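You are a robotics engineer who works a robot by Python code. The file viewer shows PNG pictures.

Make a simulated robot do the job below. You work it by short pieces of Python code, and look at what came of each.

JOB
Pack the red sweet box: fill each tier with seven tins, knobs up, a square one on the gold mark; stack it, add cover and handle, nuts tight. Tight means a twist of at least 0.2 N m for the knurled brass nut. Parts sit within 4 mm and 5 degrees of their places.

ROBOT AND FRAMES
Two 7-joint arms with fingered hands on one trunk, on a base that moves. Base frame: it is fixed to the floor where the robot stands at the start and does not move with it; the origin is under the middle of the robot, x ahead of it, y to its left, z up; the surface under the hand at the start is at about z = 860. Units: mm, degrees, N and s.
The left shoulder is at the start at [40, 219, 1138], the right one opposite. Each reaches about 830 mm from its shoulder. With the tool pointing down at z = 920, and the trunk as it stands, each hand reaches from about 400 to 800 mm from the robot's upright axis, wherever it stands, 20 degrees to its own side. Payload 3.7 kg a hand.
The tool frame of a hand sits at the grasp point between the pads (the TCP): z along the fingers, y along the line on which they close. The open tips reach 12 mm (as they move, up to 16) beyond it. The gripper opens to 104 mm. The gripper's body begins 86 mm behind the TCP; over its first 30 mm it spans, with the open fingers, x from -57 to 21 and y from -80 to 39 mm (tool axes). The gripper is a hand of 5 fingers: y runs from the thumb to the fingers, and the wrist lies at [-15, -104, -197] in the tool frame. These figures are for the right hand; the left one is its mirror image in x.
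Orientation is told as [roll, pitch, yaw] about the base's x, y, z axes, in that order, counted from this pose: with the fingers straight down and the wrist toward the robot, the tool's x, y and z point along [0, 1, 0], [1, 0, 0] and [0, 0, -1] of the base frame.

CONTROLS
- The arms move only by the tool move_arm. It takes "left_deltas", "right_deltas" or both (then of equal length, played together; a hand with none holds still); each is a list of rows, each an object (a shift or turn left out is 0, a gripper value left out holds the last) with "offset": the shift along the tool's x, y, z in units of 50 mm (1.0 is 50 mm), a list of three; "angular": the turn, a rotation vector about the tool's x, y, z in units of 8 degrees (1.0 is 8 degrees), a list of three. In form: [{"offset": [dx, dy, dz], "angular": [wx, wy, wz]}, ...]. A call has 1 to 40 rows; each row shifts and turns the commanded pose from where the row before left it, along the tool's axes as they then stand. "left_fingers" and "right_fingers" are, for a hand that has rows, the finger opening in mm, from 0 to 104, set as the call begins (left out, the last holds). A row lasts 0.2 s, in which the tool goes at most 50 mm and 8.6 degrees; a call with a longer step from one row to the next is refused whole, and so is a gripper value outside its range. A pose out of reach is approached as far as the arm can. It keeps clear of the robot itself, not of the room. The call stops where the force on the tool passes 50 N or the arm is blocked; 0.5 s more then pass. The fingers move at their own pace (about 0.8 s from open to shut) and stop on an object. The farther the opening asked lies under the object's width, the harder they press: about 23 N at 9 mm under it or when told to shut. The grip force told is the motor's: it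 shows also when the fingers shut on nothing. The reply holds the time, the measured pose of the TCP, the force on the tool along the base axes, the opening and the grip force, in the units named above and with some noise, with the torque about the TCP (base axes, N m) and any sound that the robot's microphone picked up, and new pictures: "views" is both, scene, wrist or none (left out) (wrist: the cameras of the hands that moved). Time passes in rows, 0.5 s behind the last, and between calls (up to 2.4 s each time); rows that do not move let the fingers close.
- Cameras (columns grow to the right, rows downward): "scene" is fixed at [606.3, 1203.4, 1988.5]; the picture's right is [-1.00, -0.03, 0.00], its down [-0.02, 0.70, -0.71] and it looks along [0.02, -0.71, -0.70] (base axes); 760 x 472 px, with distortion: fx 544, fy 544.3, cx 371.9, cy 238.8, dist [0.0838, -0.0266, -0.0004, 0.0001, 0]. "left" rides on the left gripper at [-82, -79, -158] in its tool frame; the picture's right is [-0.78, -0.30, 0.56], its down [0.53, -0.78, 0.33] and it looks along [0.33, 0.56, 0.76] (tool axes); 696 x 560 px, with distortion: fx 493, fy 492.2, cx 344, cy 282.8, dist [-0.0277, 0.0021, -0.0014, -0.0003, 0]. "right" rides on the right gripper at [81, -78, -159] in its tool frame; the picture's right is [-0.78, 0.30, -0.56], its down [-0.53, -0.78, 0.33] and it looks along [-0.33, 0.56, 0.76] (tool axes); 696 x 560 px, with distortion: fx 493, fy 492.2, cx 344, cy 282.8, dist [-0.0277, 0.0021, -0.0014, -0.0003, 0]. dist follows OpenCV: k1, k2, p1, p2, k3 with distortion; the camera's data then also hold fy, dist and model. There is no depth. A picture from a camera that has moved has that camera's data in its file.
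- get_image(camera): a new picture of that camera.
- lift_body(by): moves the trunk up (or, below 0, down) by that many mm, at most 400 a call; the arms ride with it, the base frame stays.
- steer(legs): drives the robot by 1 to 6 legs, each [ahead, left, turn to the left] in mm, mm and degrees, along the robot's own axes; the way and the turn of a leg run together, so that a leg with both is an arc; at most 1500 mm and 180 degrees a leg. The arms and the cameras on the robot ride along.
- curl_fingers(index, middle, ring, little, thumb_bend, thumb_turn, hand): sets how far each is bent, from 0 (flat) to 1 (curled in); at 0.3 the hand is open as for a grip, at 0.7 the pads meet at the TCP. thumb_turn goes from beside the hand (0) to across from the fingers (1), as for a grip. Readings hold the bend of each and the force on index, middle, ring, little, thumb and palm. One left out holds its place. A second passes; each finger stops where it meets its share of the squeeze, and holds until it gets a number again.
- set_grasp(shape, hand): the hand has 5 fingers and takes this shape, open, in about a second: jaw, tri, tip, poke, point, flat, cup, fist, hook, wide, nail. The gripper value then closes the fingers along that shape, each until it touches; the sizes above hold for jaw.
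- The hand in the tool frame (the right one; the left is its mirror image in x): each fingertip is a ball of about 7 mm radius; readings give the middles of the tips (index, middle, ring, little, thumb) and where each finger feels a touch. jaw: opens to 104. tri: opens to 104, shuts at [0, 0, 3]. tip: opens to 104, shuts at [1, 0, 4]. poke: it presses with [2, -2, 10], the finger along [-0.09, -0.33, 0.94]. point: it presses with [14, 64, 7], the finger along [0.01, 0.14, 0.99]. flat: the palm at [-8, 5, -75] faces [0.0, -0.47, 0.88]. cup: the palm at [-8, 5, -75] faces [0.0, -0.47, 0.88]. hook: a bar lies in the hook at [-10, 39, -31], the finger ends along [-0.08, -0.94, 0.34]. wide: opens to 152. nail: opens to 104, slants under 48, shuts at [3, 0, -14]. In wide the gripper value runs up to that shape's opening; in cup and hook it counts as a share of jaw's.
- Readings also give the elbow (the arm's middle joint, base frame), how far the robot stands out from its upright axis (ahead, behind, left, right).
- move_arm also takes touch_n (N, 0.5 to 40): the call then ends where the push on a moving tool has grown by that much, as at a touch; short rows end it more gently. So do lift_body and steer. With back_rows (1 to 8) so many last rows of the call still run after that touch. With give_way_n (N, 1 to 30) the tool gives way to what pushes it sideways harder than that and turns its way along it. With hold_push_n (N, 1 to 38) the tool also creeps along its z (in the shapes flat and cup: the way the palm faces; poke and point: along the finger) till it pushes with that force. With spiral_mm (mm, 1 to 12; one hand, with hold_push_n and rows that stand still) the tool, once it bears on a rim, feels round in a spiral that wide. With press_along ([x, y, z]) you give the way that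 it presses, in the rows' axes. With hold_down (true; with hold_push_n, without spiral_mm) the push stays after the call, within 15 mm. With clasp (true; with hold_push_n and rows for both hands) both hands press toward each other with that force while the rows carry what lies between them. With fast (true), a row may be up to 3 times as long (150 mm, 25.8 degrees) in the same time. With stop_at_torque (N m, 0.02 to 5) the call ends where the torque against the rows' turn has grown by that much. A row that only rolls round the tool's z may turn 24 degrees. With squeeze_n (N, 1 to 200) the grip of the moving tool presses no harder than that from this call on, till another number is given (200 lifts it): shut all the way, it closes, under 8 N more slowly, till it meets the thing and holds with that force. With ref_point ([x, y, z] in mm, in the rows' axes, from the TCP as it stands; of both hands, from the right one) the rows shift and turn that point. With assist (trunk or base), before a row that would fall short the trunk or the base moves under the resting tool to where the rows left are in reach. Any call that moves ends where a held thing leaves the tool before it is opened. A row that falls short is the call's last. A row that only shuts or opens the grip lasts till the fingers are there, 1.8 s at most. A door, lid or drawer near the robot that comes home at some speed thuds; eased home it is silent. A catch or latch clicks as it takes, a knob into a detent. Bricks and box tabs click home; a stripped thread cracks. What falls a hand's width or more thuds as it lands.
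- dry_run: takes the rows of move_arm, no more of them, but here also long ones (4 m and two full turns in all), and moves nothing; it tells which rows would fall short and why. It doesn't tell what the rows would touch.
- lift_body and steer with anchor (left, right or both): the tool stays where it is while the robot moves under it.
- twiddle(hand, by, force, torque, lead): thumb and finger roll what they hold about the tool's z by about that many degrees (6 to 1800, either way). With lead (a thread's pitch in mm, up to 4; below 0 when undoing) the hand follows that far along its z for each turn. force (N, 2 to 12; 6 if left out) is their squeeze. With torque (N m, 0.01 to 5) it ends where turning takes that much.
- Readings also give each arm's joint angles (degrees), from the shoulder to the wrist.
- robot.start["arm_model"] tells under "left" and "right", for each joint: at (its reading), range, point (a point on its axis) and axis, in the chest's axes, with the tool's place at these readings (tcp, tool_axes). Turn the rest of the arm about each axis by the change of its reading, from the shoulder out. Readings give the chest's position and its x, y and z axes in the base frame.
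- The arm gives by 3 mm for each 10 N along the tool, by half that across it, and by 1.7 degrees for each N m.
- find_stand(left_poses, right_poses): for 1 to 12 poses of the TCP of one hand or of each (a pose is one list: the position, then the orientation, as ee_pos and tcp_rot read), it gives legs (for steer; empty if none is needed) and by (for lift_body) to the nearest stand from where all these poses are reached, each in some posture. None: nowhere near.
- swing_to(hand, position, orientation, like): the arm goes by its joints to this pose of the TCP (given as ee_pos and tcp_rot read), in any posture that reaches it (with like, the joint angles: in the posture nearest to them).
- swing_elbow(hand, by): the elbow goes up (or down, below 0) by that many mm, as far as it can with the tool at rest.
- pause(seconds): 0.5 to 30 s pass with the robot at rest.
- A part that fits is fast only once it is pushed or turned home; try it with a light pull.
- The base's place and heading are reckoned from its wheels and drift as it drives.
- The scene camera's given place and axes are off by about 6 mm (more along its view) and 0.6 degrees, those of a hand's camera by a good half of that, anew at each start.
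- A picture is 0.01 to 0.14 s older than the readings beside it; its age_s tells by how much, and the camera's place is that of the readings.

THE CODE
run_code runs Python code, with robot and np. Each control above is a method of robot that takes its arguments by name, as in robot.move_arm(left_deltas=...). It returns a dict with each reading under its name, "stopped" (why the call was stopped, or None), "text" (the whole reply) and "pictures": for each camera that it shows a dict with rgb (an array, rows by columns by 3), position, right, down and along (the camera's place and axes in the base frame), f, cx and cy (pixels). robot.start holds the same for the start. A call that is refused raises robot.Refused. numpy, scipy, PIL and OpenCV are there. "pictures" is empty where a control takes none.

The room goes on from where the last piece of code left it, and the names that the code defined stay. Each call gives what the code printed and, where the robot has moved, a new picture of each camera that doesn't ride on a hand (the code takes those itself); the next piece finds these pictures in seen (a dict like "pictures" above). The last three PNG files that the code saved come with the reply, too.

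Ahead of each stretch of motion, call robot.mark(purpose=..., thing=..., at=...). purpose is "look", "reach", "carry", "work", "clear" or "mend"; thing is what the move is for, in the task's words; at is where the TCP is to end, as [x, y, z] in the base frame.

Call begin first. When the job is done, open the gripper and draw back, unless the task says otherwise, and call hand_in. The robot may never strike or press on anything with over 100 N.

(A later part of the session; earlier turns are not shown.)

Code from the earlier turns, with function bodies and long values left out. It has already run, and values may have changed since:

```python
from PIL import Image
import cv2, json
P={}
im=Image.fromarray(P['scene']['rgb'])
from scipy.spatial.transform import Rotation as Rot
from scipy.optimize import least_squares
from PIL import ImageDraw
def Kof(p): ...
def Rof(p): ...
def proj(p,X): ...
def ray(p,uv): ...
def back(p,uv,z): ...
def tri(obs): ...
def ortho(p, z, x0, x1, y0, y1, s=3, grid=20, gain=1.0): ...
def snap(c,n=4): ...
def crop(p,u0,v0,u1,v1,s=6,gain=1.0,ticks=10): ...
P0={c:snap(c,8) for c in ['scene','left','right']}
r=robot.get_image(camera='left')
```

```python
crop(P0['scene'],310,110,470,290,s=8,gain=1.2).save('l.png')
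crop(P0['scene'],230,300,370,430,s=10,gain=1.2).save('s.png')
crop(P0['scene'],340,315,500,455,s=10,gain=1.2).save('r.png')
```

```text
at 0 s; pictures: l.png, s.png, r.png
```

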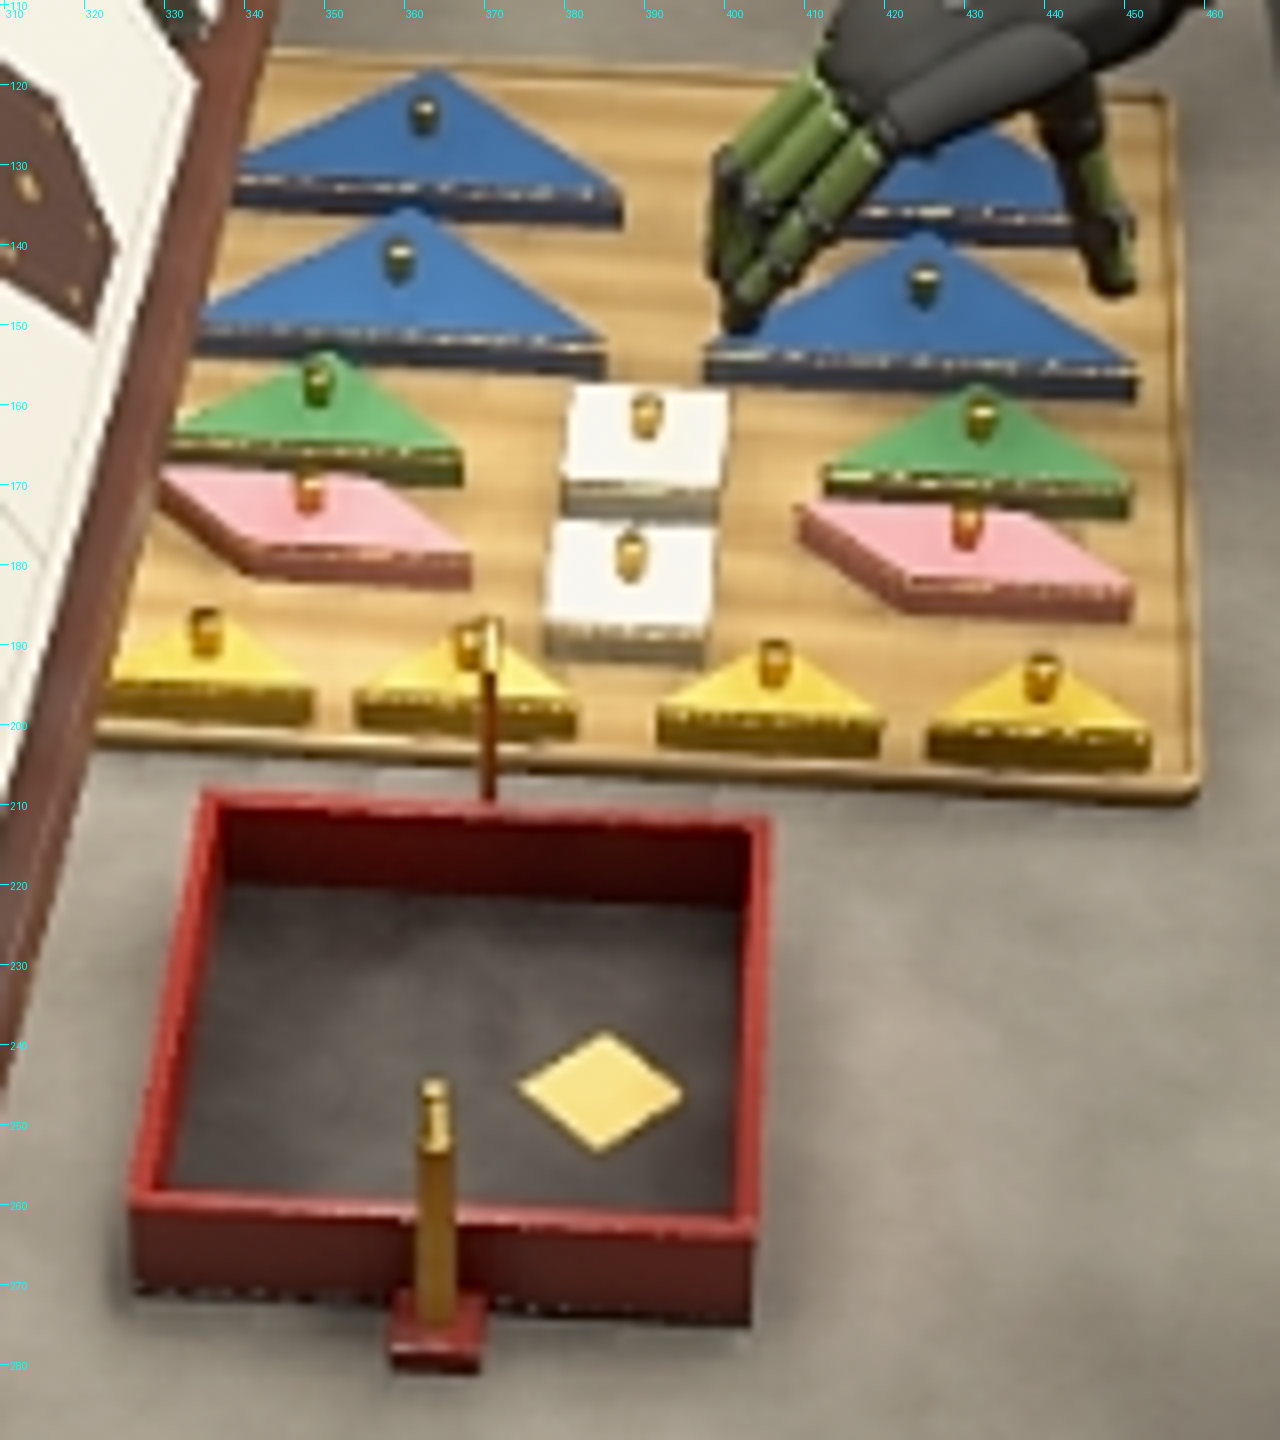

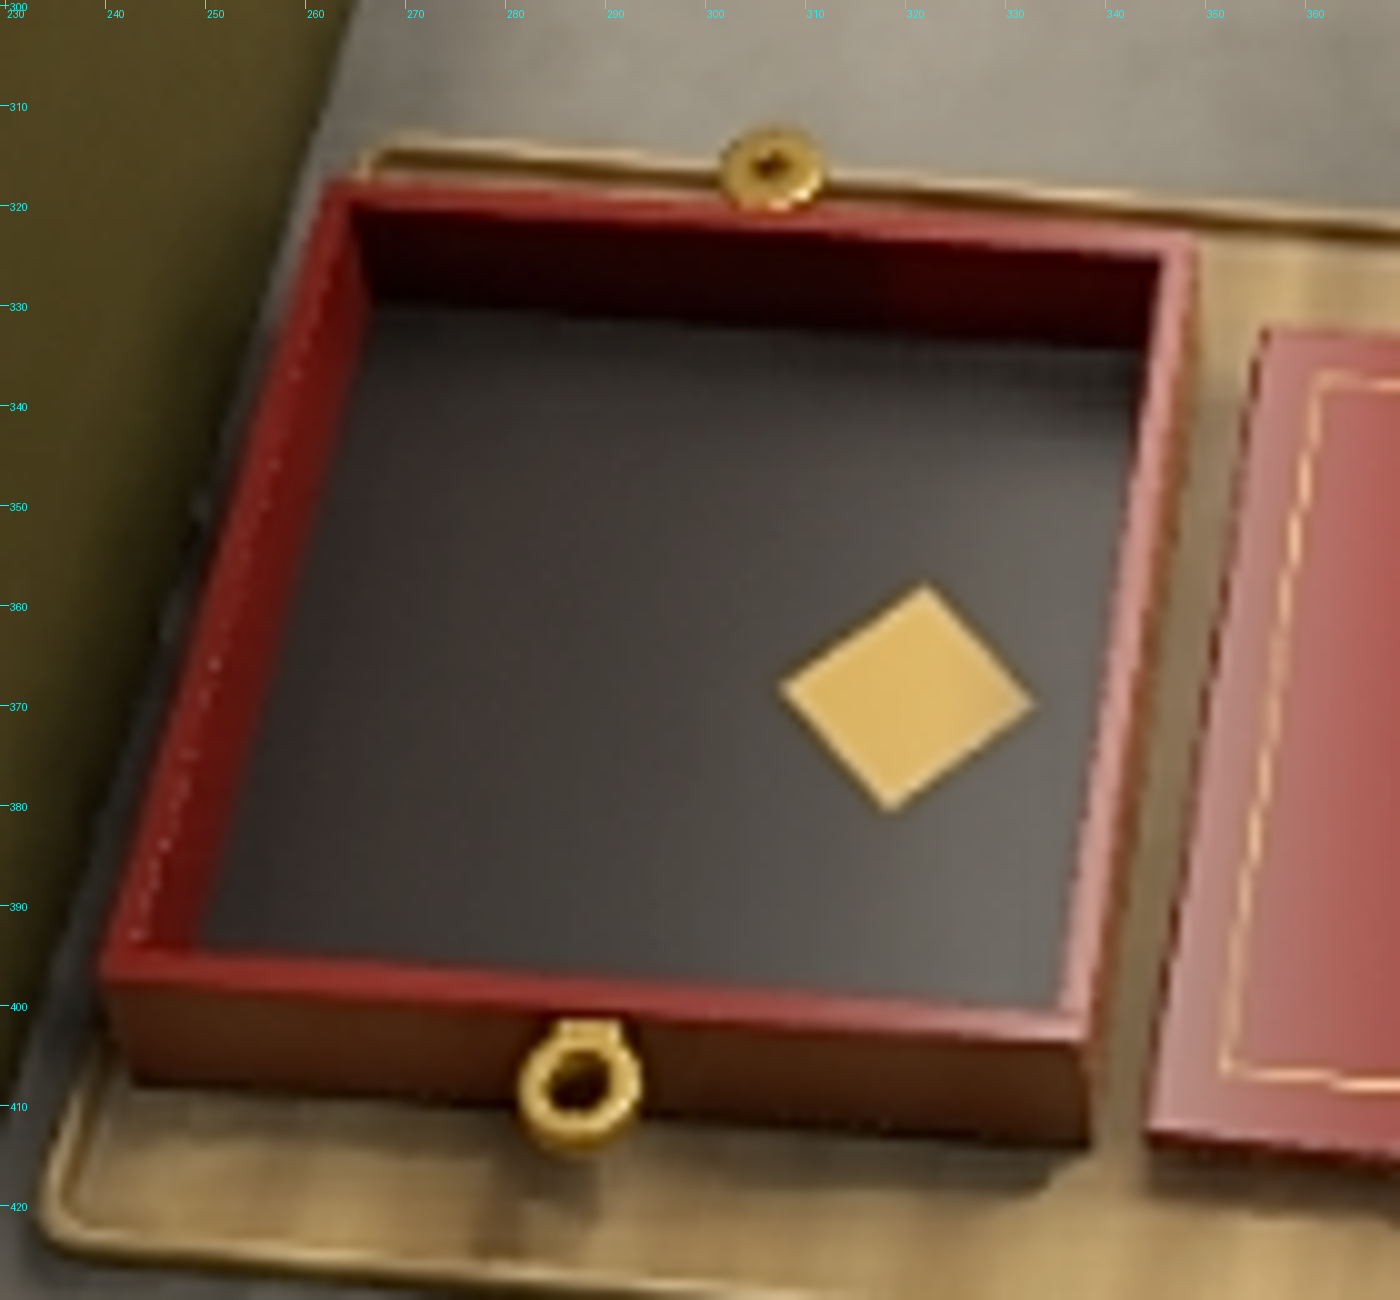

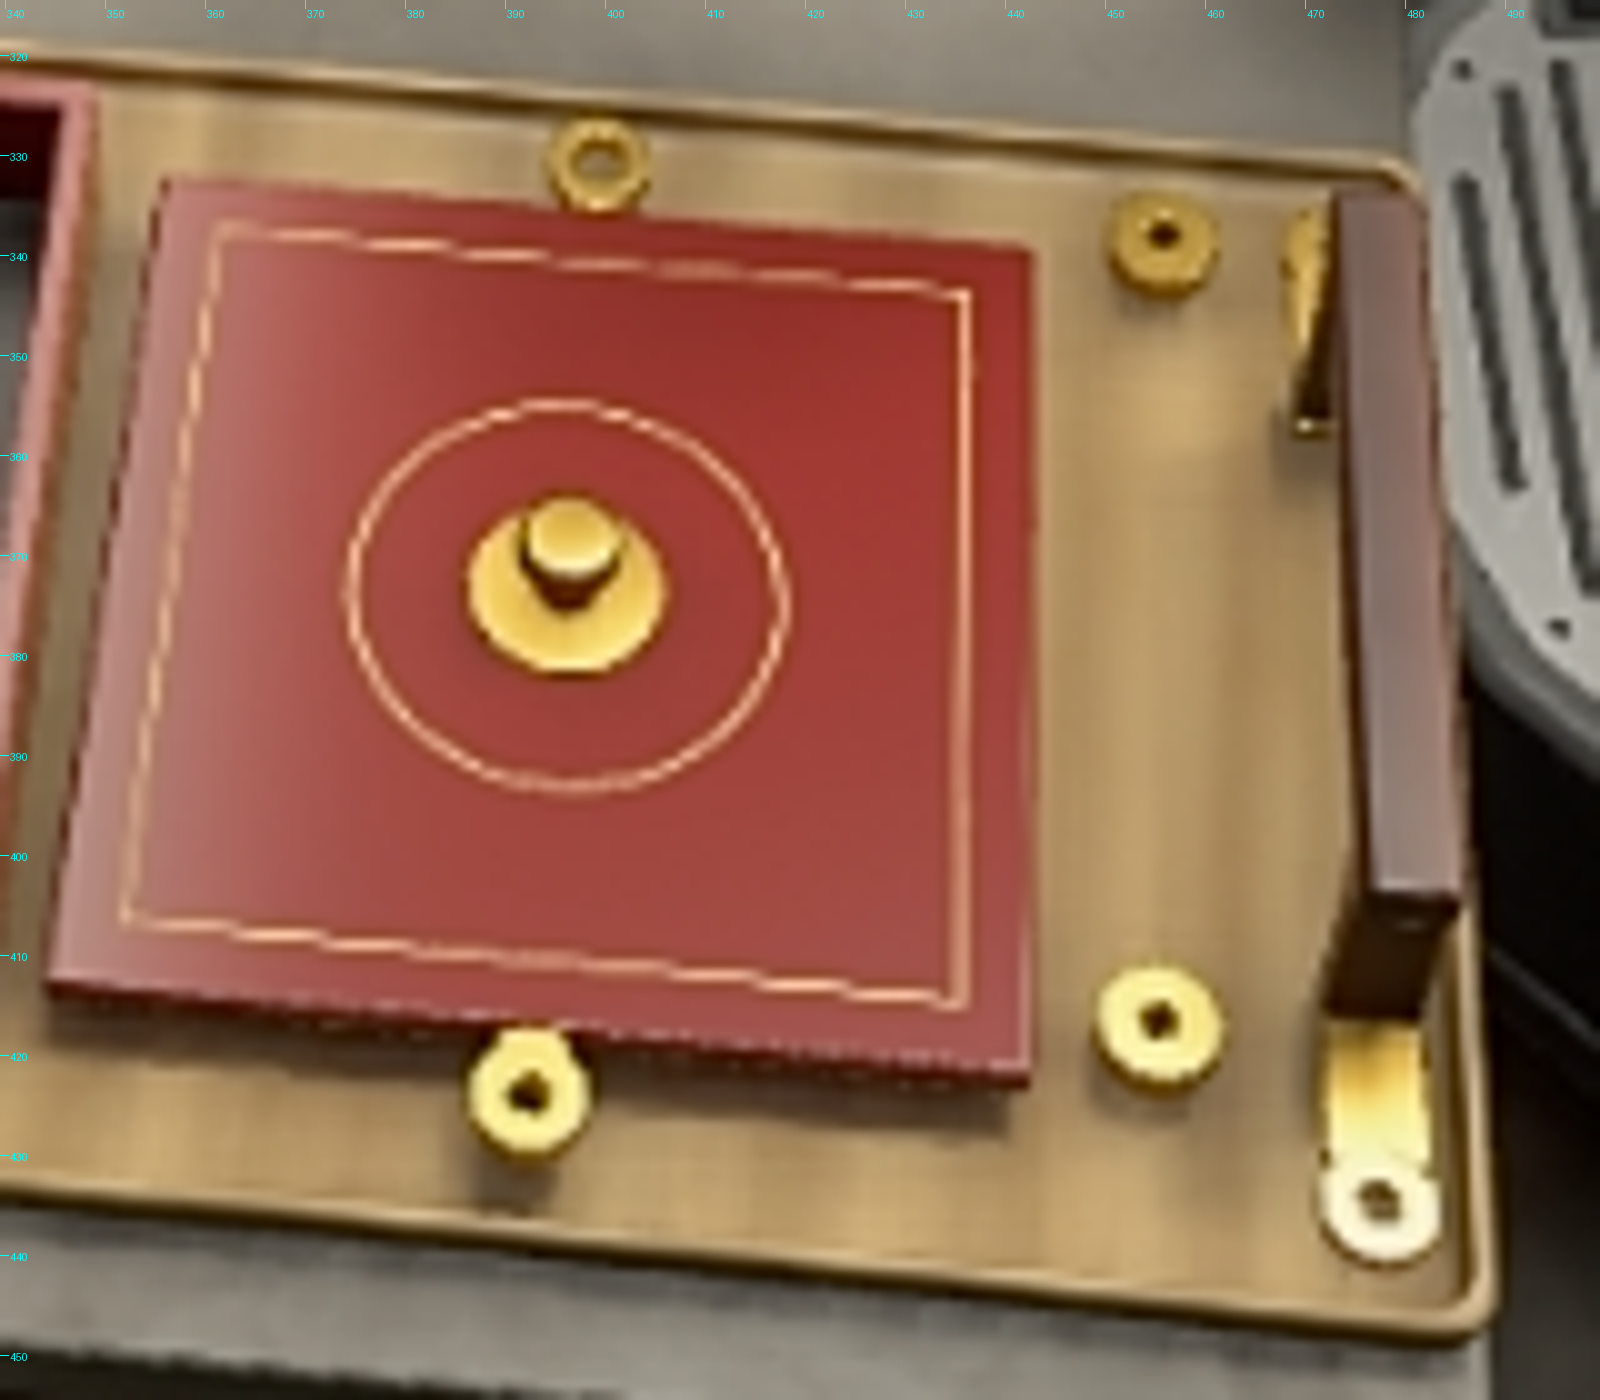

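```python
def px(u0,v0,s): return lambda x,y: np.array([u0+x/s-.5, v0+y/s-.5])
LA=px(280,170,5); LB=px(490,0,4); RA=px(0,0,5); SA=px(310,110,8); SB=px(230,300,10); SC=px(340,315,10)
obs={
'boxFR':{'left':LA(884,121),'scene':SA(203,789)},
'boxNR':{'left':LA(1385,1025),'scene':SA(773,820)},
'gF':{'left':LA(752,912),'scene':SA(517,1086)},
'gR':{'left':LA(934,979),'scene':SA(605,1031)},
'gN':{'left':LA(861,1180),'scene':SA(685,1094)},
'gL':{'left':LA(679,1103),'scene':SA(598,1153)},
'postR':{'left':LA(1038,306),'scene':SA(488,622)},
'footFR':{'left':LA(1255,447),'right':RA(258,258)},
'footNR':{'left':LA(1328,562),'right':RA(148,337)},
'footNL':{'left':LA(1195,635),'right':RA(5,232)},
'postRb':{'left':LA(1224,545),'right':RA(138,243)},
'Y1':{'left':LB(242,511),'right':RA(943,198),'scene':SA(206,617)},
'Y2':{'left':LB(465,808),'right':RA(660,452),'scene':SA(470,632)},
'Y3':{'left':LB(793,1255),'right':RA(237,833),'scene':SA(775,650)},
'Pf':{'left':LB(690,348),'right':RA(1238,570),'scene':SA(309,477)},
'Gf':{'right':RA(1508,772),'scene':SA(318,372)},
'W1':{'right':RA(774,853),'scene':SA(631,543)},
'W2':{'right':RA(1195,1163),'scene':SA(647,404)},
'Pn':{'right':np.array([190,607])/2-.5,'scene':SA(968,511)},
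'Gn':{'right':np.array([344,717])/2-.5,'scene':SA(981,408)},
'Bn1':{'right':np.array([553,780])/2-.5,'scene':SA(925,273)},
'Bf1':{'right':np.array([713,440])/2-.5,'scene':SA(398,251)},
'Y1a':{'left':LB(118,484),'right':RA(953,108)},
'Y2a':{'left':LB(306,752),'right':RA(690,335)},
'Y3a':{'left':LB(574,1145),'right':RA(298,666)},
'Pfa':{'left':LB(619,173),'right':RA(1418,520)},
}
for k,o in obs.items():
    X,res=tri([(P0[c],uv) for c,uv in o.items()]); print(k,X.round(1),res)
def adj(p,d):
    q=dict(p); R=Rot.from_rotvec(np.radians(d[3:6])).as_matrix()@Rof(p)
    q['right'],q['down'],q['along']=R; q['position']=p['position']+d[:3]@Rof(p); return q
names=list(obs); X0=np.array([tri([(P0[c],uv) for c,uv in obs[k].items()])[0] for k in names])
cams=['scene','left','right']
sig={'scene':np.array([4,4,7,.4,.4,.4]),'left':np.array([2.2,2.2,3.5,.22,.22,.22]),'right':np.array([2.2,2.2,3.5,.22,.22,.22])}
kn=[i for i,k in enumerate(names) if k in('Y1','Y2','Y3','Pf','Gf','W1','W2','Pn','Gn','Bn1','Bf1')]
def f(v):
    r=[];Q={c:adj(P0[c],v[6*i:6*i+6]) for i,c in enumerate(cams)}
    for i,c in enumerate(cams): r+=list(v[6*i:6*i+6]/sig[c])
    X=v[18:].reshape(-1,3)
    for k,x in zip(names,X):
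        for c,uv in obs[k].items(): r+=list((proj(Q[c],x)-uv)/0.4)
    r+=list((X[kn,2]-X[kn,2].mean())/0.2)
    return np.array(r)
s=least_squares(f,np.r_[np.zeros(18),X0.ravel()])
print(s.cost, s.x[:18].reshape(3,6).round(2))
Q0={c:adj(P0[c],s.x[6*i:6*i+6]) for i,c in enumerate(cams)}
for k,x in zip(names,s.x[18:].reshape(-1,3)): print(k,x.round(1))
```

```text
boxFR [750.  -27.6 907.1] [array([-0.4, -2. ]), array([0.5, 0.5])]
boxNR [536.1 -18.8 905.8] [array([-0.5, -1.5]), array([0.4, 0.2])]
gF [628.7  84.3 865.3] [array([-0.4, -1.8]), array([0.6, 0.3])]
gR [596.6  55.4 865.7] [array([-0.6, -2.3]), array([0.7, 0.3])]
gN [567.5  86.9 865.6] [array([-0.5, -2. ]), array([0.6, 0.2])]
gL [599.4 116.6 864.8] [array([-0.3, -1.3]), array([0.4, 0.2])]
postR [643.3 -38.  982.1] [array([-0.4, -1.8]), array([0.4, 0.3])]
footFR [649.3 -51.4 881.8] [array([-0. ,  0.6]), array([ 0.7, -0.2])]
footNR [620.1 -50.4 882.1] [array([-0. ,  1.5]), array([ 1.6, -0.4])]
footNL [621.3 -22.9 881.9] [array([-0. ,  1.3]), array([ 1.5, -0.3])]
postRb [635.3 -36.9 882. ] [array([-0. ,  0.2]), array([ 0.2, -0. ])]
Y1 [ 756.1 -136.2  901.8] [array([-3. , -1.3]), array([2. , 1.5]), array([0.8, 0.5])]
Y2 [ 651.6 -130.5  901.7] [array([-3.1, -1. ]), array([2.5, 1. ]), array([0.9, 0.4])]
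Y3 [ 532.3 -123.6  901.8] [array([-3.1, -0.5]), array([2.8, 0.4]), array([0.7, 0.1])]
Pf [ 721.2 -229.1  901. ] [array([-2.9, -1.4]), array([1.4, 1. ]), array([0.7, 0.4])]
Gf [ 723.2 -301.4  901.7] [array([ 0.9, -0.5]), array([0.2, 0.3])]
W1 [ 590.1 -189.   901.5] [array([ 1.6, -0.9]), array([0.4, 0.3])]
W2 [ 584.5 -284.   901. ] [array([ 0.9, -0.6]), array([0.2, 0.2])]
Pn [ 452.7 -214.2  900.9] [array([ 2.6, -1.9]), array([0.7, 0.3])]
Gn [ 443.9 -288.2  898.1] [array([ 1.9, -1.6]), array([0.5, 0.3])]
Bn1 [ 463.9 -384.9  898.5] [array([ 1.3, -1. ]), array([0.3, 0.3])]
Bf1 [ 694.  -395.7  899. ] [array([ 0.4, -0.2]), array([0.1, 0.1])]
Y1a [ 789.9 -120.8  893.9] [array([-0. , -0.1]), array([-0.1,  0. ])]
Y2a [ 689.7 -115.1  891.3] [array([-0. ,  0.3]), array([ 0.3, -0.1])]
Y3a [ 574.  -107.5  888.9] [array([-0. ,  1.2]), array([ 1.1, -0.3])]
Pfa [ 781.4 -253.9  890.2] [array([ 0.1, -1.3]), array([-0.9,  0.4])]
13.223775494064405 [[-0.36  0.86  2.18 -0.08 -0.18  0.2 ]
 [-1.43  0.67 -2.92 -0.08  0.03  0.13]
 [ 0.43  0.48  3.98  0.05 -0.05 -0.06]]
boxFR [746.5 -26.6 910.9]
boxNR [533.8 -18.5 909.3]
gF [625.7  84.8 868.7]
gR [593.4  55.9 869.1]
gN [564.5  87.2 869. ]
gL [596.8 116.7 868.3]
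postR [640.5 -37.2 985.6]
footFR [655.2 -51.5 873.3]
footNR [625.  -50.5 874.4]
footNL [626.6 -22.4 873.5]
postRb [641.1 -36.7 873.2]
Y1 [ 753.8 -137.6  903. ]
Y2 [ 649.6 -132.1  903. ]
Y3 [ 530.9 -125.4  903. ]
Pf [ 718.6 -230.1  903. ]
Gf [ 719.4 -302.7  903. ]
W1 [ 587.2 -191.3  903. ]
W2 [ 581.8 -285.3  903. ]
Pn [ 450.5 -215.9  903. ]
Gn [ 441.4 -288.5  902.9]
Bn1 [ 461.4 -383.6  903. ]
Bf1 [ 688.9 -395.2  902.9]
Y1a [ 799.7 -122.1  884.7]
Y2a [ 696.  -116.4  883.6]
Y3a [ 577.1 -108.9  883.3]
Pfa [ 788.4 -257.3  883.7]
at 0 s; pictures: none, as the robot has not moved
```

```python
S=Q0['scene']
def show(n,uv,z,p=None): print(n, back(p or S,uv,z).round(1))
for n,uv in dict(FR=(330,180),NR=(1197,236),NL=(1092,1040),FL=(100,975)).items(): show('tier2 rim '+n,SB(*uv),914)
for n,uv in dict(NLb=(1090,1148),FLb=(133,1085)).items(): show('tier2 bottom '+n,SB(*uv),864)
for n,uv in dict(F=(778,688),R=(926,583),N=(1037,705),L=(889,813)).items(): show('gold2 '+n,SB(*uv),872)
show('ringR',SB(772,163),914);show('ringL',SB(580,1078),914)
for z in (872,880):
  for n,uv in dict(FR=(165,178),NR=(1037,248),NL=(1030,1075),FL=(47,980)).items(): show('cover '+n,SC(*uv),z)
show('cover ring R',SC(599,160),878);show('cover ring L',SC(529,1093),878);show('cover knob base',SC(567,585),878)
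show('nutR',SC(1163,235),876);show('nutL',SC(1160,1018),876); show('handle L',SC(1380,1198),870)
for n,uv in dict(tFL=(222,440),tNL=(490,464),tNR=(468,104),tFR=(350,100),tF2=(268,295)).items(): show('table '+n,np.array(uv,float),860)
ortho(S,872,330,960,330,680,s=2.5,grid=50).save('s.png')
ortho(Q0['right'],884,350,820,-500,-80,s=3.2,grid=20,gain=1.3).save('r.png')
crop(P0['scene'],0,0,760,472,s=2,gain=2.2,ticks=50).save('l.png')
```

```text
tier2 rim FR [891.7 388.2 914. ]
tier2 rim NR [679.1 399.2 914. ]
tier2 rim NL [689.1 611.1 914. ]
tier2 rim FL [903.5 600.9 914. ]
tier2 bottom NLb [691.5 609.2 864. ]
tier2 bottom FLb [904.6 599.2 864. ]
gold2 F [772.5 500.8 872. ]
gold2 R [740.5 471.3 872. ]
gold2 N [711.4 503.7 872. ]
gold2 L [743.2 532.9 872. ]
ringR [784.6 380.2 914. ]
ringL [797.2 622.5 914. ]
cover FR [663.3 395.4 872. ]
cover NR [448.  409.2 872. ]
cover NL [464.5 624.  872. ]
cover FL [678.7 608.9 872. ]
cover FR [662.9 401.2 880. ]
cover NR [449.1 414.9 880. ]
cover NL [465.5 628.1 880. ]
cover FL [678.2 613.2 880. ]
cover ring R [555.6 391.  878. ]
cover ring L [573.1 634.8 878. ]
cover knob base [564.2 511.  878. ]
nutR [417.4 407.2 876. ]
nutL [435.9 611.9 876. ]
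handle L [391.8 647.6 870. ]
table tFL [934.5 670.3 860. ]
table tNL [371.8 704.9 860. ]
table tNR [ 276.  -721.9  860. ]
table tFR [ 742.1 -738.   860. ]
table tF2 [904.4 272.6 860. ]
at 0 s; pictures: s.png, r.png, l.png
```

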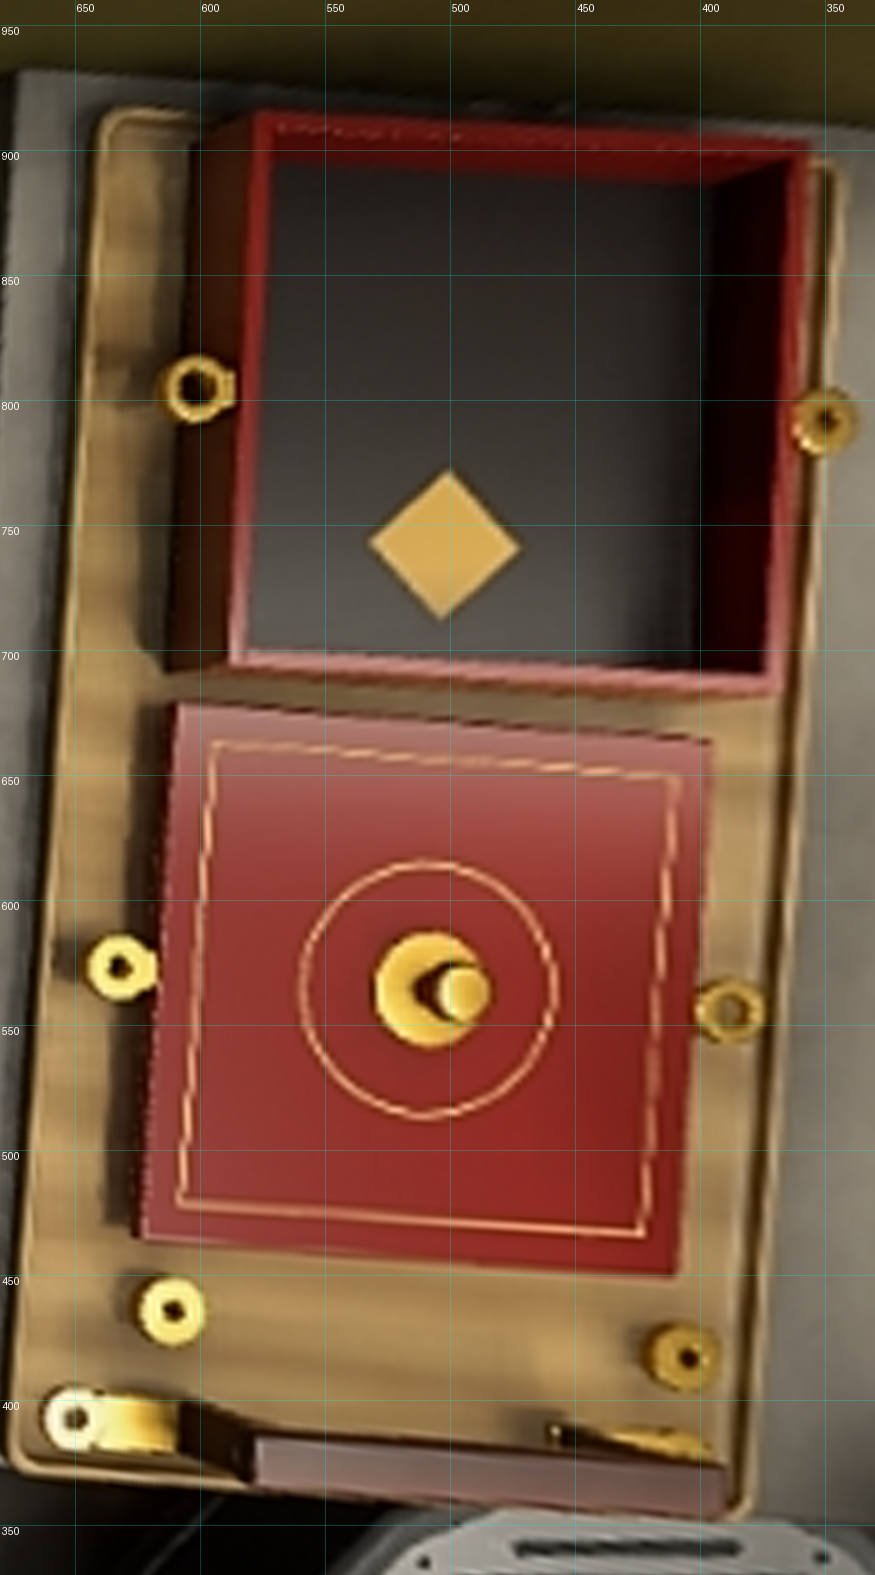

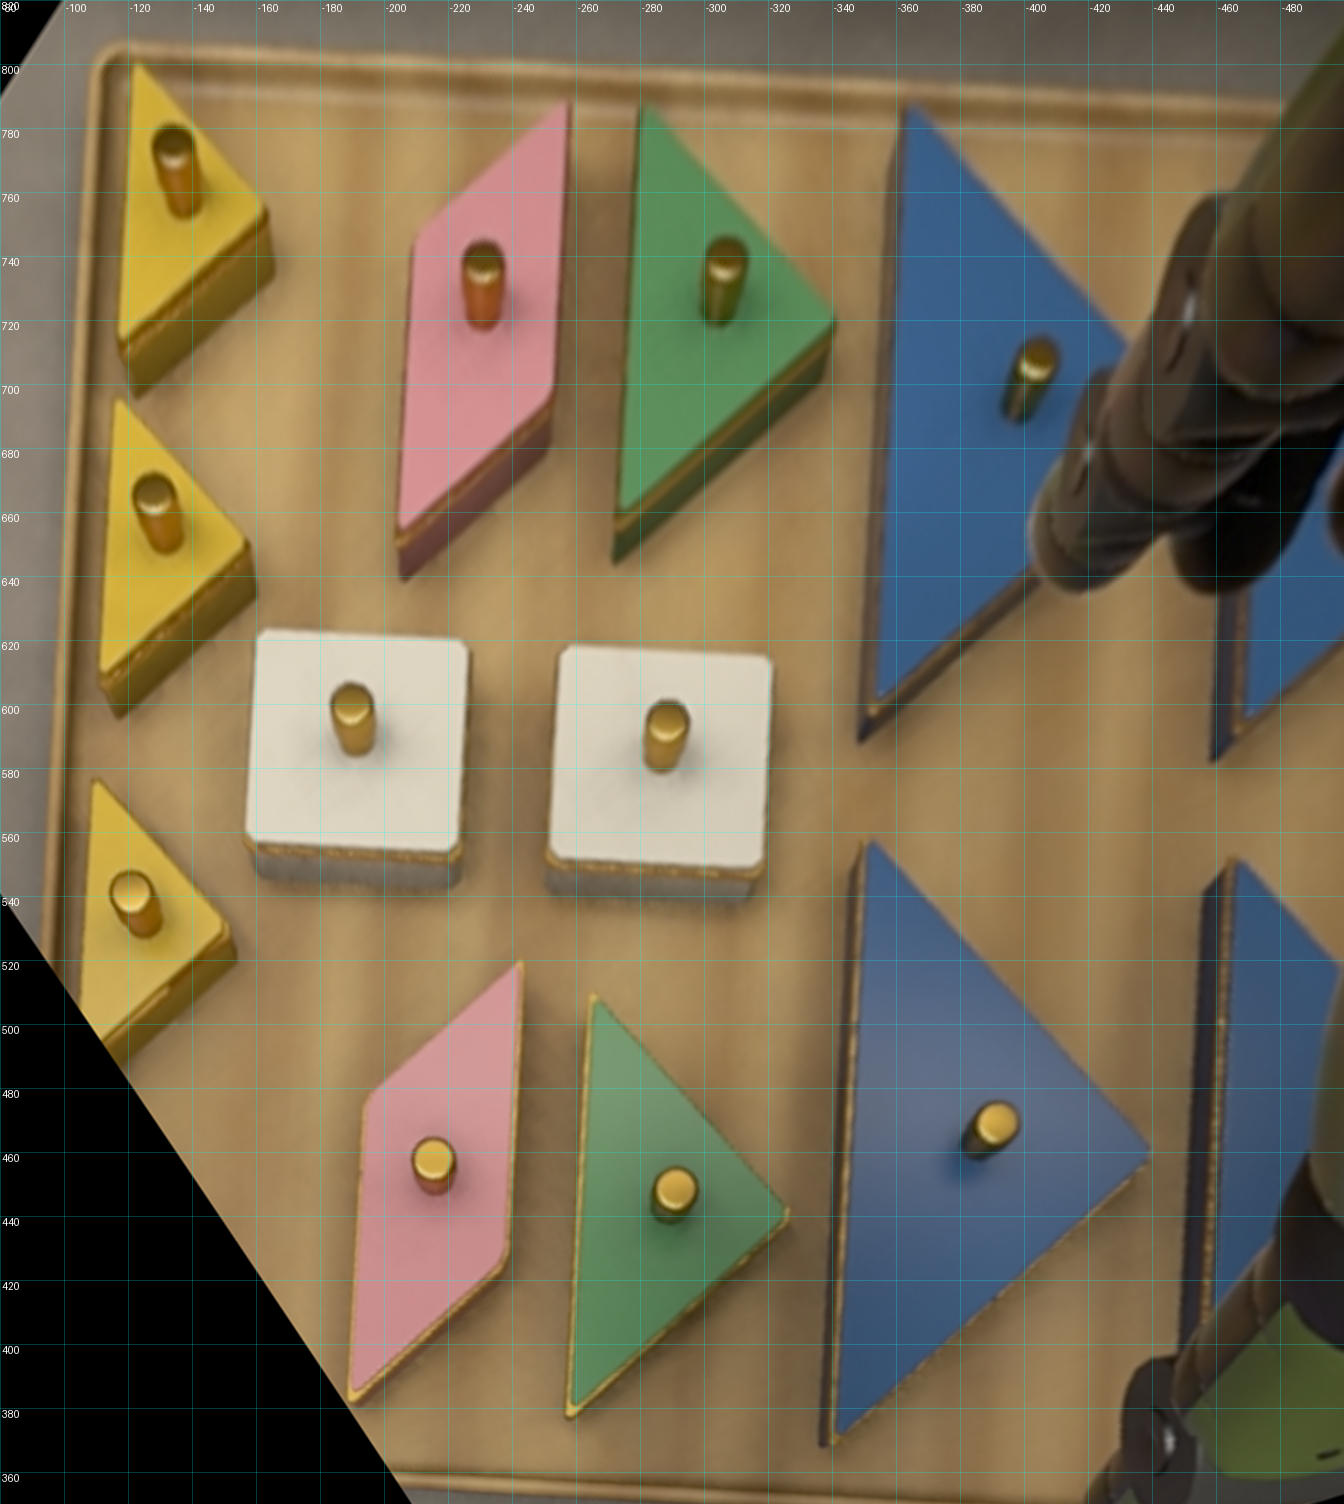

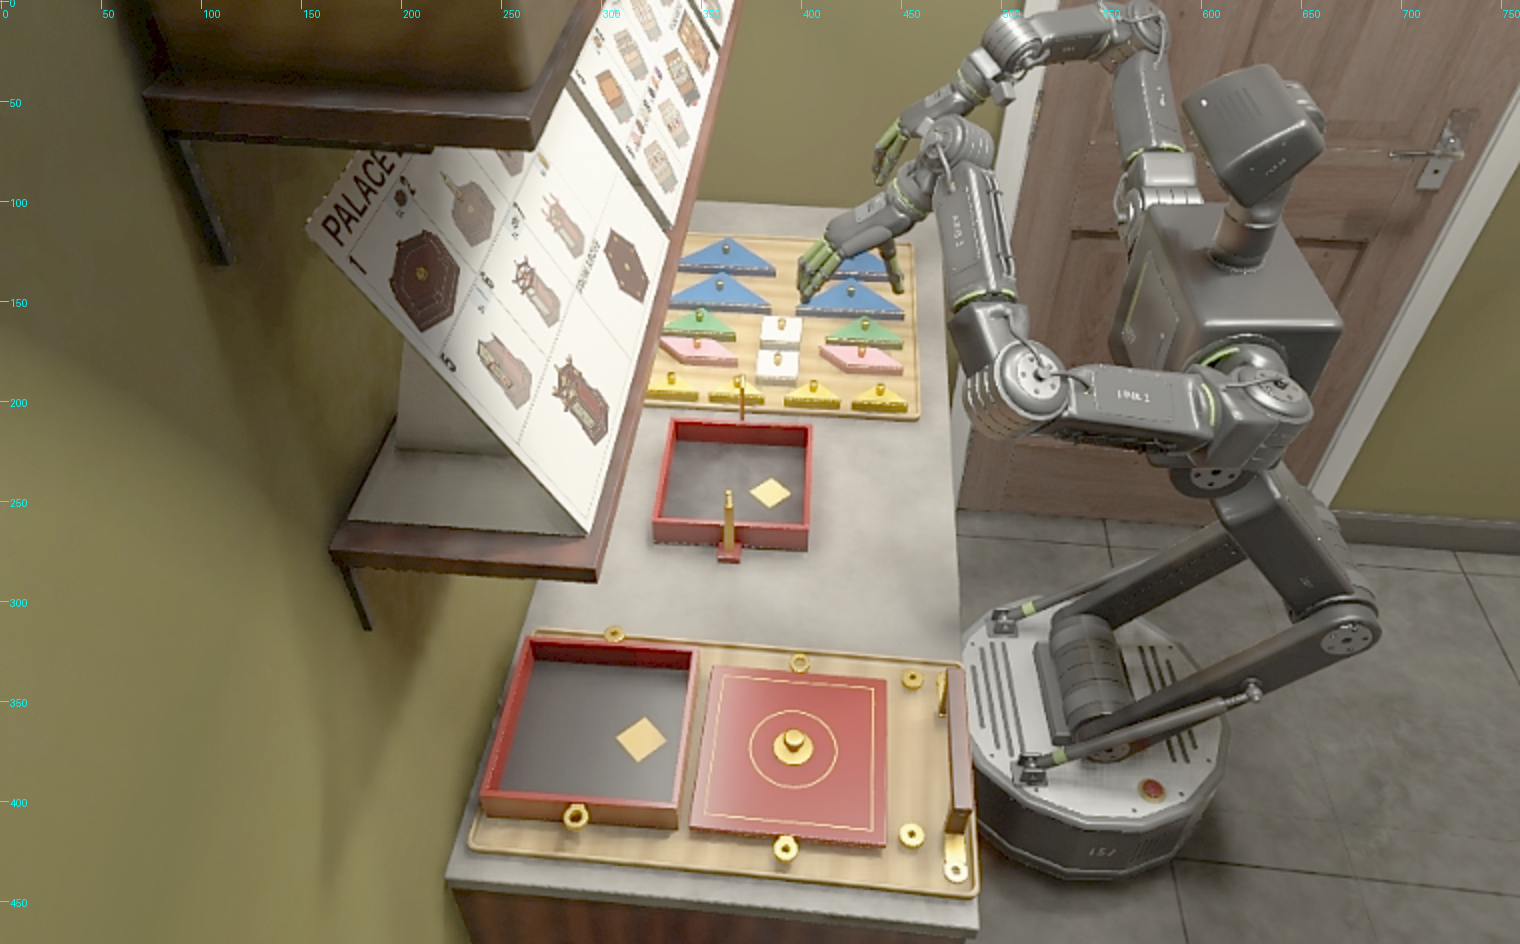

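```python
def onplane(p,uv,n,d):
    r=ray(p,uv)[0]; t=(d-p['position']@n)/(r@n); return p['position']+t*r
a=np.radians(-3.2); nw=np.array([np.cos(a),np.sin(a),0]); dw=nw@np.array([938,670,0])
for uv in [(166,275),(184,314),(72,46),(114,132)]: print('wall pt',onplane(S,uv,nw,dw).round(0))
zs=onplane(S,(166,275),nw,dw)[2]
for uv in [(298,284),(368,2)]: print('shelf front',back(S,np.array(uv,float),zs).round(0))
for z in (200,250,300):
    pts=back(S,np.array([(497,302),(540,297),(590,320),(613,360),(598,402),(550,420),(505,403),(484,365)],float),z)
    print(z,pts.mean(0).round(0),np.hypot(pts[:,0],pts[:,1]).round(0))
for uv in [(479,330),(472,200),(468,110),(489,460)]: print('table edge',back(S,np.array(uv,float),860).round(0))
AM=robot.start['arm_model']
def rotax(a,t):
    K=np.array([[0,-a[2],a[1]],[a[2],0,-a[0]],[-a[1],a[0],0]]); return np.eye(3)+np.sin(t)*K+(1-np.cos(t))*K@K
class Arm:
    def __init__(s,h):
        m=AM[h]; s.h=h; s.q0=np.array(m['at']); s.pt=np.array(m['point']); s.ax=np.array(m['axis']); s.ax/=np.linalg.norm(s.ax,axis=1,keepdims=True)
        s.tcp=np.array(m['tcp']); s.R0=np.array(m['tool_axes']).T; s.rng=np.array(m['range'])
    def fk(s,q):
        R=np.eye(3); t=np.zeros(3); P=[];A=[]
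        for i in range(7):
            P.append(R@s.pt[i]+t); A.append(R@s.ax[i])
            Ri=rotax(s.ax[i],np.radians(q[i]-s.q0[i])); t=t+R@(s.pt[i]-Ri@s.pt[i]); R=R@Ri
        return R@s.tcp+t,R@s.R0,np.array(P),np.array(A)
ARM={h:Arm(h) for h in('left','right')}
for h in ARM:
    p,R,Pj,A=ARM[h].fk(ARM[h].q0); print(h,np.linalg.norm(Pj[3]-Pj[1]),np.linalg.norm(Pj[5]-Pj[3]),(Pj[5]-p)@R)
    print(ARM[h].fk(np.zeros(7))[2].round(0), ARM[h].fk(np.zeros(7))[3].round(2))
import inspect
print([m for m in dir(robot) if not m.startswith('_')])
```

```text
wall pt [ 937.  644. 1353.]
wall pt [ 936.  636. 1246.]
wall pt [ 937.  647. 1718.]
wall pt [ 936.  635. 1604.]
shelf front [ 732.  656. 1353.]
shelf front [ 660. -437. 1353.]
200 [-36. -11. 200.] [289. 307. 307. 280. 249. 253. 247. 211.]
250 [-18.  23. 250.] [258. 262. 265. 257. 257. 280. 277. 230.]
300 [ -0.  57. 300.] [232. 217. 224. 240. 269. 308. 308. 253.]
table edge [354. 369. 860.]
table edge [ 319. -138.  860.]
table edge [ 280. -678.  860.]
table edge [373. 697. 860.]
left 317.76263153492425 293.4644782592946 [  14.99925 -104.4165  -197.182  ]
[[  38.  152.    0.]
 [  38.  221.    0.]
 [  39.  221.  -95.]
 [  59.  220. -317.]
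 [  39.  220. -411.]
 [  39.  220. -610.]
 [  39.  220. -665.]] [[ 0. -1.  0.]
 [ 1.  0.  0.]
 [-0.  0.  1.]
 [ 0. -1.  0.]
 [-0.  0.  1.]
 [ 0. -1.  0.]
 [-0.  0.  1.]]
right 317.8110287576566 293.48432666839295 [ -15.0149  -104.40388 -197.28552]
[[  38. -149.    1.]
 [  38. -218.    1.]
 [  38. -218.  -94.]
 [  59. -218. -316.]
 [  39. -218. -410.]
 [  39. -218. -609.]
 [  39. -218. -664.]] [[ 0. -1.  0.]
 [-1.  0. -0.]
 [ 0. -0. -1.]
 [-0. -1.  0.]
 [ 0. -0. -1.]
 [ 0. -1.  0.]
 [ 0. -0. -1.]]
['Refused', 'start']
at 0 s; pictures: none, as the robot has not moved
```

```python
robot.mark(purpose='reach',thing='knob of the first tin',at=[689,-395,900])
r=robot.set_grasp(shape='tri',hand='right'); print(r['text'])
p=snap('right',2); Image.fromarray(p['rgb']).save('r.png')
crop(snap('scene',4),400,0,560,160,s=6,gain=2).save('s.png')
```

```text
clock: 0.9
left_ee_pos: [500.4, 22.7, 1180.8]
left_tcp_rot: [0.1, 0.2, 0.0]
left_force: [0.2, -0.1, -0.1]
left_moment: [0.0, 0.02, 0.0]
left_opening: 103.8
left_grasp_force: 0.2
left_shape: jaw
left_bend: [0.3, 0.3, 0.3, 0.3, 0.3, 0.97]
left_finger forces: [0.0, 0.1, 0.0, 0.0, 0.0, 0.0]
left_fingertips: [[-5.9, 58.7, 2.9], [12.0, 59.4, 3.9], [27.9, 59.6, -0.2], [42.9, 57.1, -19.5], [0.2, -59.1, 2.0]]
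left_joint angles: [105.3, 15.1, -63.4, 88.4, 67.3, -108.7, 64.6]
left_elbow: [337.2, 285.8, 1228.1]
right_ee_pos: [383.7, -309.1, 1150.3]
right_tcp_rot: [0.1, 0.1, -0.1]
right_force: [0.2, -0.6, 0.0]
right_moment: [0.01, 0.02, 0.02]
right_opening: 102.0
right_grasp_force: 0.0
right_shape: tri
right_bend: [0.31, 0.3, 0.92, 0.92, 0.3, 0.97]
right_finger forces: [0.0, 0.0, 0.0, 0.0, 0.1, 0.0]
right_fingertips: [[8.5, 57.9, 2.9], [-8.7, 58.4, 3.6], [-24.6, -8.5, -49.5], [-37.3, -8.5, -55.3], [0.3, -58.2, 2.2]]
right_joint angles: [0.1, 114.5, 32.1, 121.4, -76.8, 73.9, -136.3]
right_elbow: [57.3, -501.6, 1281.0]
trunk travel left (down, up): [-375.0, 96.0]
robot x, y, heading: [-0.5, 2.8, 0.1]
stands out: [577.0, 360.0, 356.0, 583.0]
chest position: [1.7, -2.3, 1137.7]
chest axes: [[1.0, 0.0, -0.0014], [0.0, 1.0, 0.0015], [0.0014, -0.0015, 1.0]]
at 1 s; pictures: scene, r.png, s.png
```

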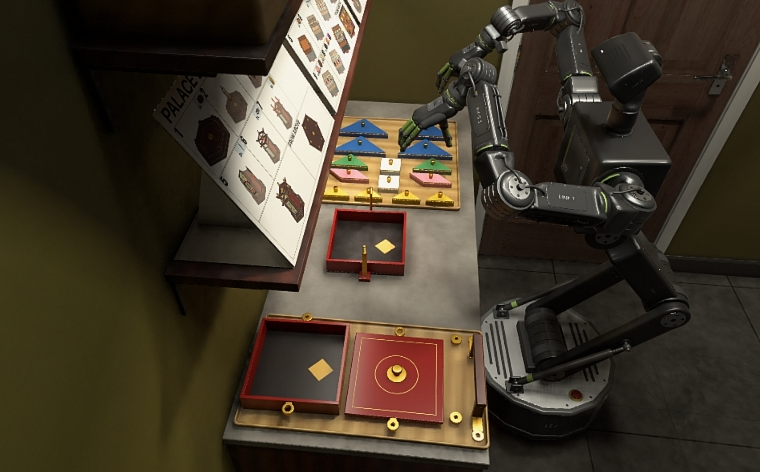

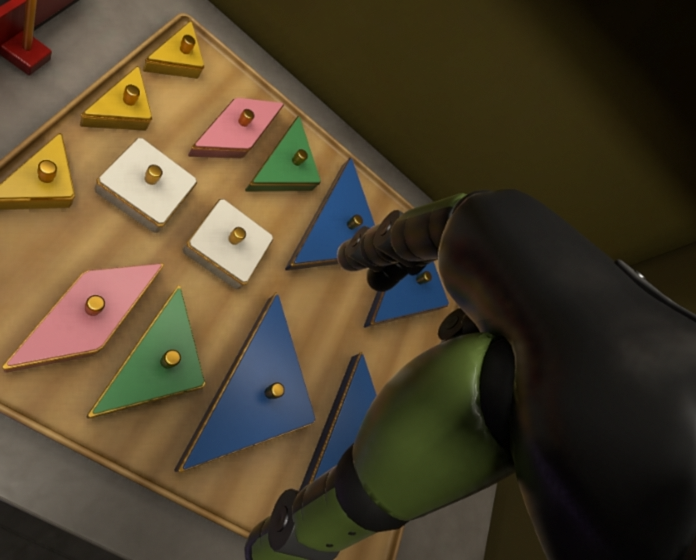

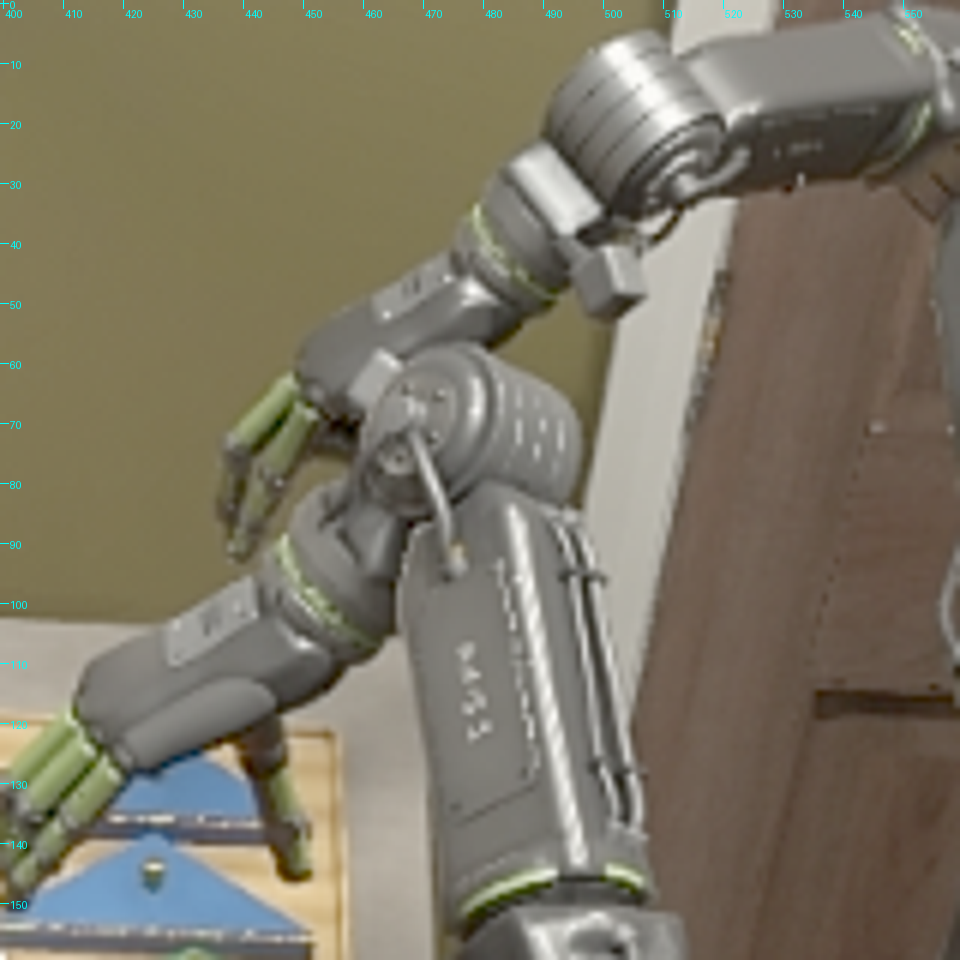

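```python
R_DOWN=np.array([[0,1,0],[1,0,0],[0,0,-1.]]).T
def Rrpy(rpy): return Rot.from_euler('xyz',rpy,degrees=True).as_matrix()@R_DOWN
def rpyR(R): return Rot.from_matrix(R@R_DOWN.T).as_euler('xyz',degrees=True)
def Rz(d): return rotax(np.array([0,0,1.]),np.radians(d))
def Rx(d): return rotax(np.array([1,0,0.]),np.radians(d))
def Ry(d): return rotax(np.array([0,1,0.]),np.radians(d))
def wrap(a,m=360): return (a+m/2)%m-m/2
for h in ARM:
    A=ARM[h]; p,R,Pj,Ax=A.fk(np.zeros(7)); A.Rt0=R; A.S=Pj[1]; A.e=Pj[3]-Pj[1]; A.w0=Pj[5]-Pj[1]; A.wt=(Pj[5]-p)@R; A.s=1 if h=='left' else -1
    A.e[1]=0;A.w0[1]=0
    A.q4=np.linspace(9,144,400); A.wl=np.array([A.e+Ry(-q)@(A.w0-A.e) for q in A.q4]); A.d=np.linalg.norm(A.wl,axis=1)
SW=np.arange(-30,151,6.)  # swivel: 0 elbow down, 90 outward
def ik_all(h,p,R,sw=SW):
    A=ARM[h]; W=p+R@A.wt-A.S; d=np.linalg.norm(W)
    if d>A.d[0] or d<A.d[-1]: return None
    q4=np.interp(-d,-A.d,A.q4); wl=A.e+Ry(-q4)@(A.w0-A.e)
    a=wl/np.linalg.norm(wl); b=A.e-a*(A.e@a); b/=np.linalg.norm(b); L=np.c_[a,b,np.cross(a,b)]
    u=W/d; dn=np.array([0,0,-1.])+u*u[2]; dn/=np.linalg.norm(dn); out=np.cross(u,dn)*A.s
    t=np.radians(sw)[:,None]; v=dn*np.cos(t)+out*np.sin(t)
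    G=np.stack([np.tile(u,(len(sw),1)),v,np.cross(u,v)],-1); Rs=G@L.T
    e=Rot.from_matrix(Rs).as_euler('YXZ',degrees=True)
    q1,q2,q3=-e[:,0],A.s*e[:,1],A.s*e[:,2]
    Rw=Ry(-q4).T@np.transpose(Rs,(0,2,1))@R@A.Rt0.T
    w=Rot.from_matrix(Rw).as_euler('ZYZ',degrees=True)
    out=[]
    for fs in (0,1):
      s1,s2,s3=(q1,q2,q3) if fs==0 else (wrap(q1+180),wrap(180-q2),wrap(q3+180))
      for fl in (0,1):
        a5,a6,a7=(w[:,0],w[:,1],w[:,2]) if fl==0 else (wrap(w[:,0]+180),-w[:,1],wrap(w[:,2]+180))
        out.append(np.c_[s1,s2,s3,np.full(len(sw),q4),A.s*a5,-a6,A.s*a7])
    Qs=np.array(out); el=A.S+Rs@A.e
    m=np.minimum(Qs-A.rng[:,0],A.rng[:,1]-Qs).min(-1)
    return Qs,m,el,d
import warnings; warnings.filterwarnings('ignore')
for h in ARM:
    A=ARM[h]; Qs,m,el,d=ik_all(h,A.tcp,A.R0); i=np.unravel_index(np.abs(Qs-A.q0).sum(-1).argmin(),m.shape); print(h,i,SW[i[1]],Qs[i].round(0),A.q0,d,A.d[0])
    for b in range(4): print(b,m[b].round(0))
print(robot.dry_run(right_deltas=[{'offset':[0,6,4]}]))
```

```text
left (np.int64(0), np.int64(18)) 78.0 [ 106.   16.  -64.   89.   68. -108.   65.] [ 105.28   15.23  -63.37   88.55   67.33 -108.67   64.65] 464.94587574212045 611.1784602587231
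0 [-23. -19. -15. -13. -15. -17. -18. -19. -19. -18. -17. -15. -13. -11.
  -8.  -4.  -1.   3.   7.  11.  15.  20.  24.  28.  33.  35.  31.  27.
  23.  20.  15.]
1 [-23. -19. -15. -13. -15. -17. -18. -19. -19. -18. -17. -15. -13. -11.
  -8.  -4.  -1.   3.   7.  11.  15.  20.  24.  28.  33.  35.  31.  27.
  23.  20.  15.]
2 [-111. -115. -119. -123. -127. -131. -135. -139. -143. -146. -150. -154.
  -33.  -30.  -27.  -24.  -21.  -19.  -17.  -16.  -15.  -14.  -13.  -13.
  -14.  -15.  -16.  -17.  -19.  -22.  -24.]
3 [-111. -115. -119. -123. -127. -131. -135. -139. -143. -146. -150. -154.
  -33.  -30.  -27.  -24.  -21.  -19.  -17.  -16.  -15.  -14.  -13.  -13.
  -14.  -15.  -16.  -17.  -19.  -22.  -24.]
right (np.int64(3), np.int64(21)) 96.0 [   0.  114.   32.  121.  -77.   74. -136.] [   0.14  114.51   32.12  121.46  -76.86   73.93 -136.27] 333.7091910794717 611.2399335617425
0 [ -39.  -42.  -43.  -44.  -43.  -40.  -36.  -32.  -28.  -23.  -18.  -13.
   -7.   -2.    3.    9.   14.   19.   23.   10.   -2. -114. -109. -105.
 -103. -101. -100. -100. -100. -101. -101.]
1 [ -39.  -42.  -43.  -44.  -43.  -40.  -36.  -32.  -28.  -23.  -18.  -13.
   -7.   -2.    3.    9.   14.   19.   23.   10.   -2. -114. -109. -105.
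 -103. -101. -100. -100. -100. -101. -101.]
2 [-155.  -42.  -43.  -44.  -43.  -43.  -44.  -44.  -44.  -44.  -43.  -41.
  -39.  -35.  -29.  -21.   -8.   10.   23.   23.   23.   23.   23.   23.
   19.   14.    9.    4.   -1.   -6.  -11.]
3 [-155.  -42.  -43.  -44.  -43.  -43.  -44.  -44.  -44.  -44.  -43.  -41.
  -39.  -35.  -29.  -21.   -8.   10.   23.   23.   23.   23.   23.   23.
   19.   14.    9.    4.   -1.   -6.  -11.]
{'stopped': None, 'text': 'right hand would fall short: row 1 (row 1: joint 1, 2 at its end (1 is at the shoulder); short by 7.0 mm and 0.0 degrees; another posture of the arm reaches the last pose; with assist the robot looks for a place from which the rows are in reach)\nright fingertips at the last pose, as now bent (base frame): [[740.0, -300.0, 949.0], [741.0, -318.0, 948.0], [674.0, -334.0, 1002.0], [673.0, -346.0, 1008.0], [623.0, -308.0, 950.0]]', 'right hand would fall short': 'row 1 (row 1: joint 1, 2 at its end (1 is at the shoulder); short by 7.0 mm and 0.0 degrees; another posture of the arm reaches the last pose; with assist the robot looks for a place from which the rows are in reach)', 'right fingertips at the last pose, as now bent (base frame)': [[740.0, -300.0, 949.0], [741.0, -318.0, 948.0], [674.0, -334.0, 1002.0], [673.0, -346.0, 1008.0], [623.0, -308.0, 950.0]], 'pictures': {}}
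at 1 s; pictures: scene
```

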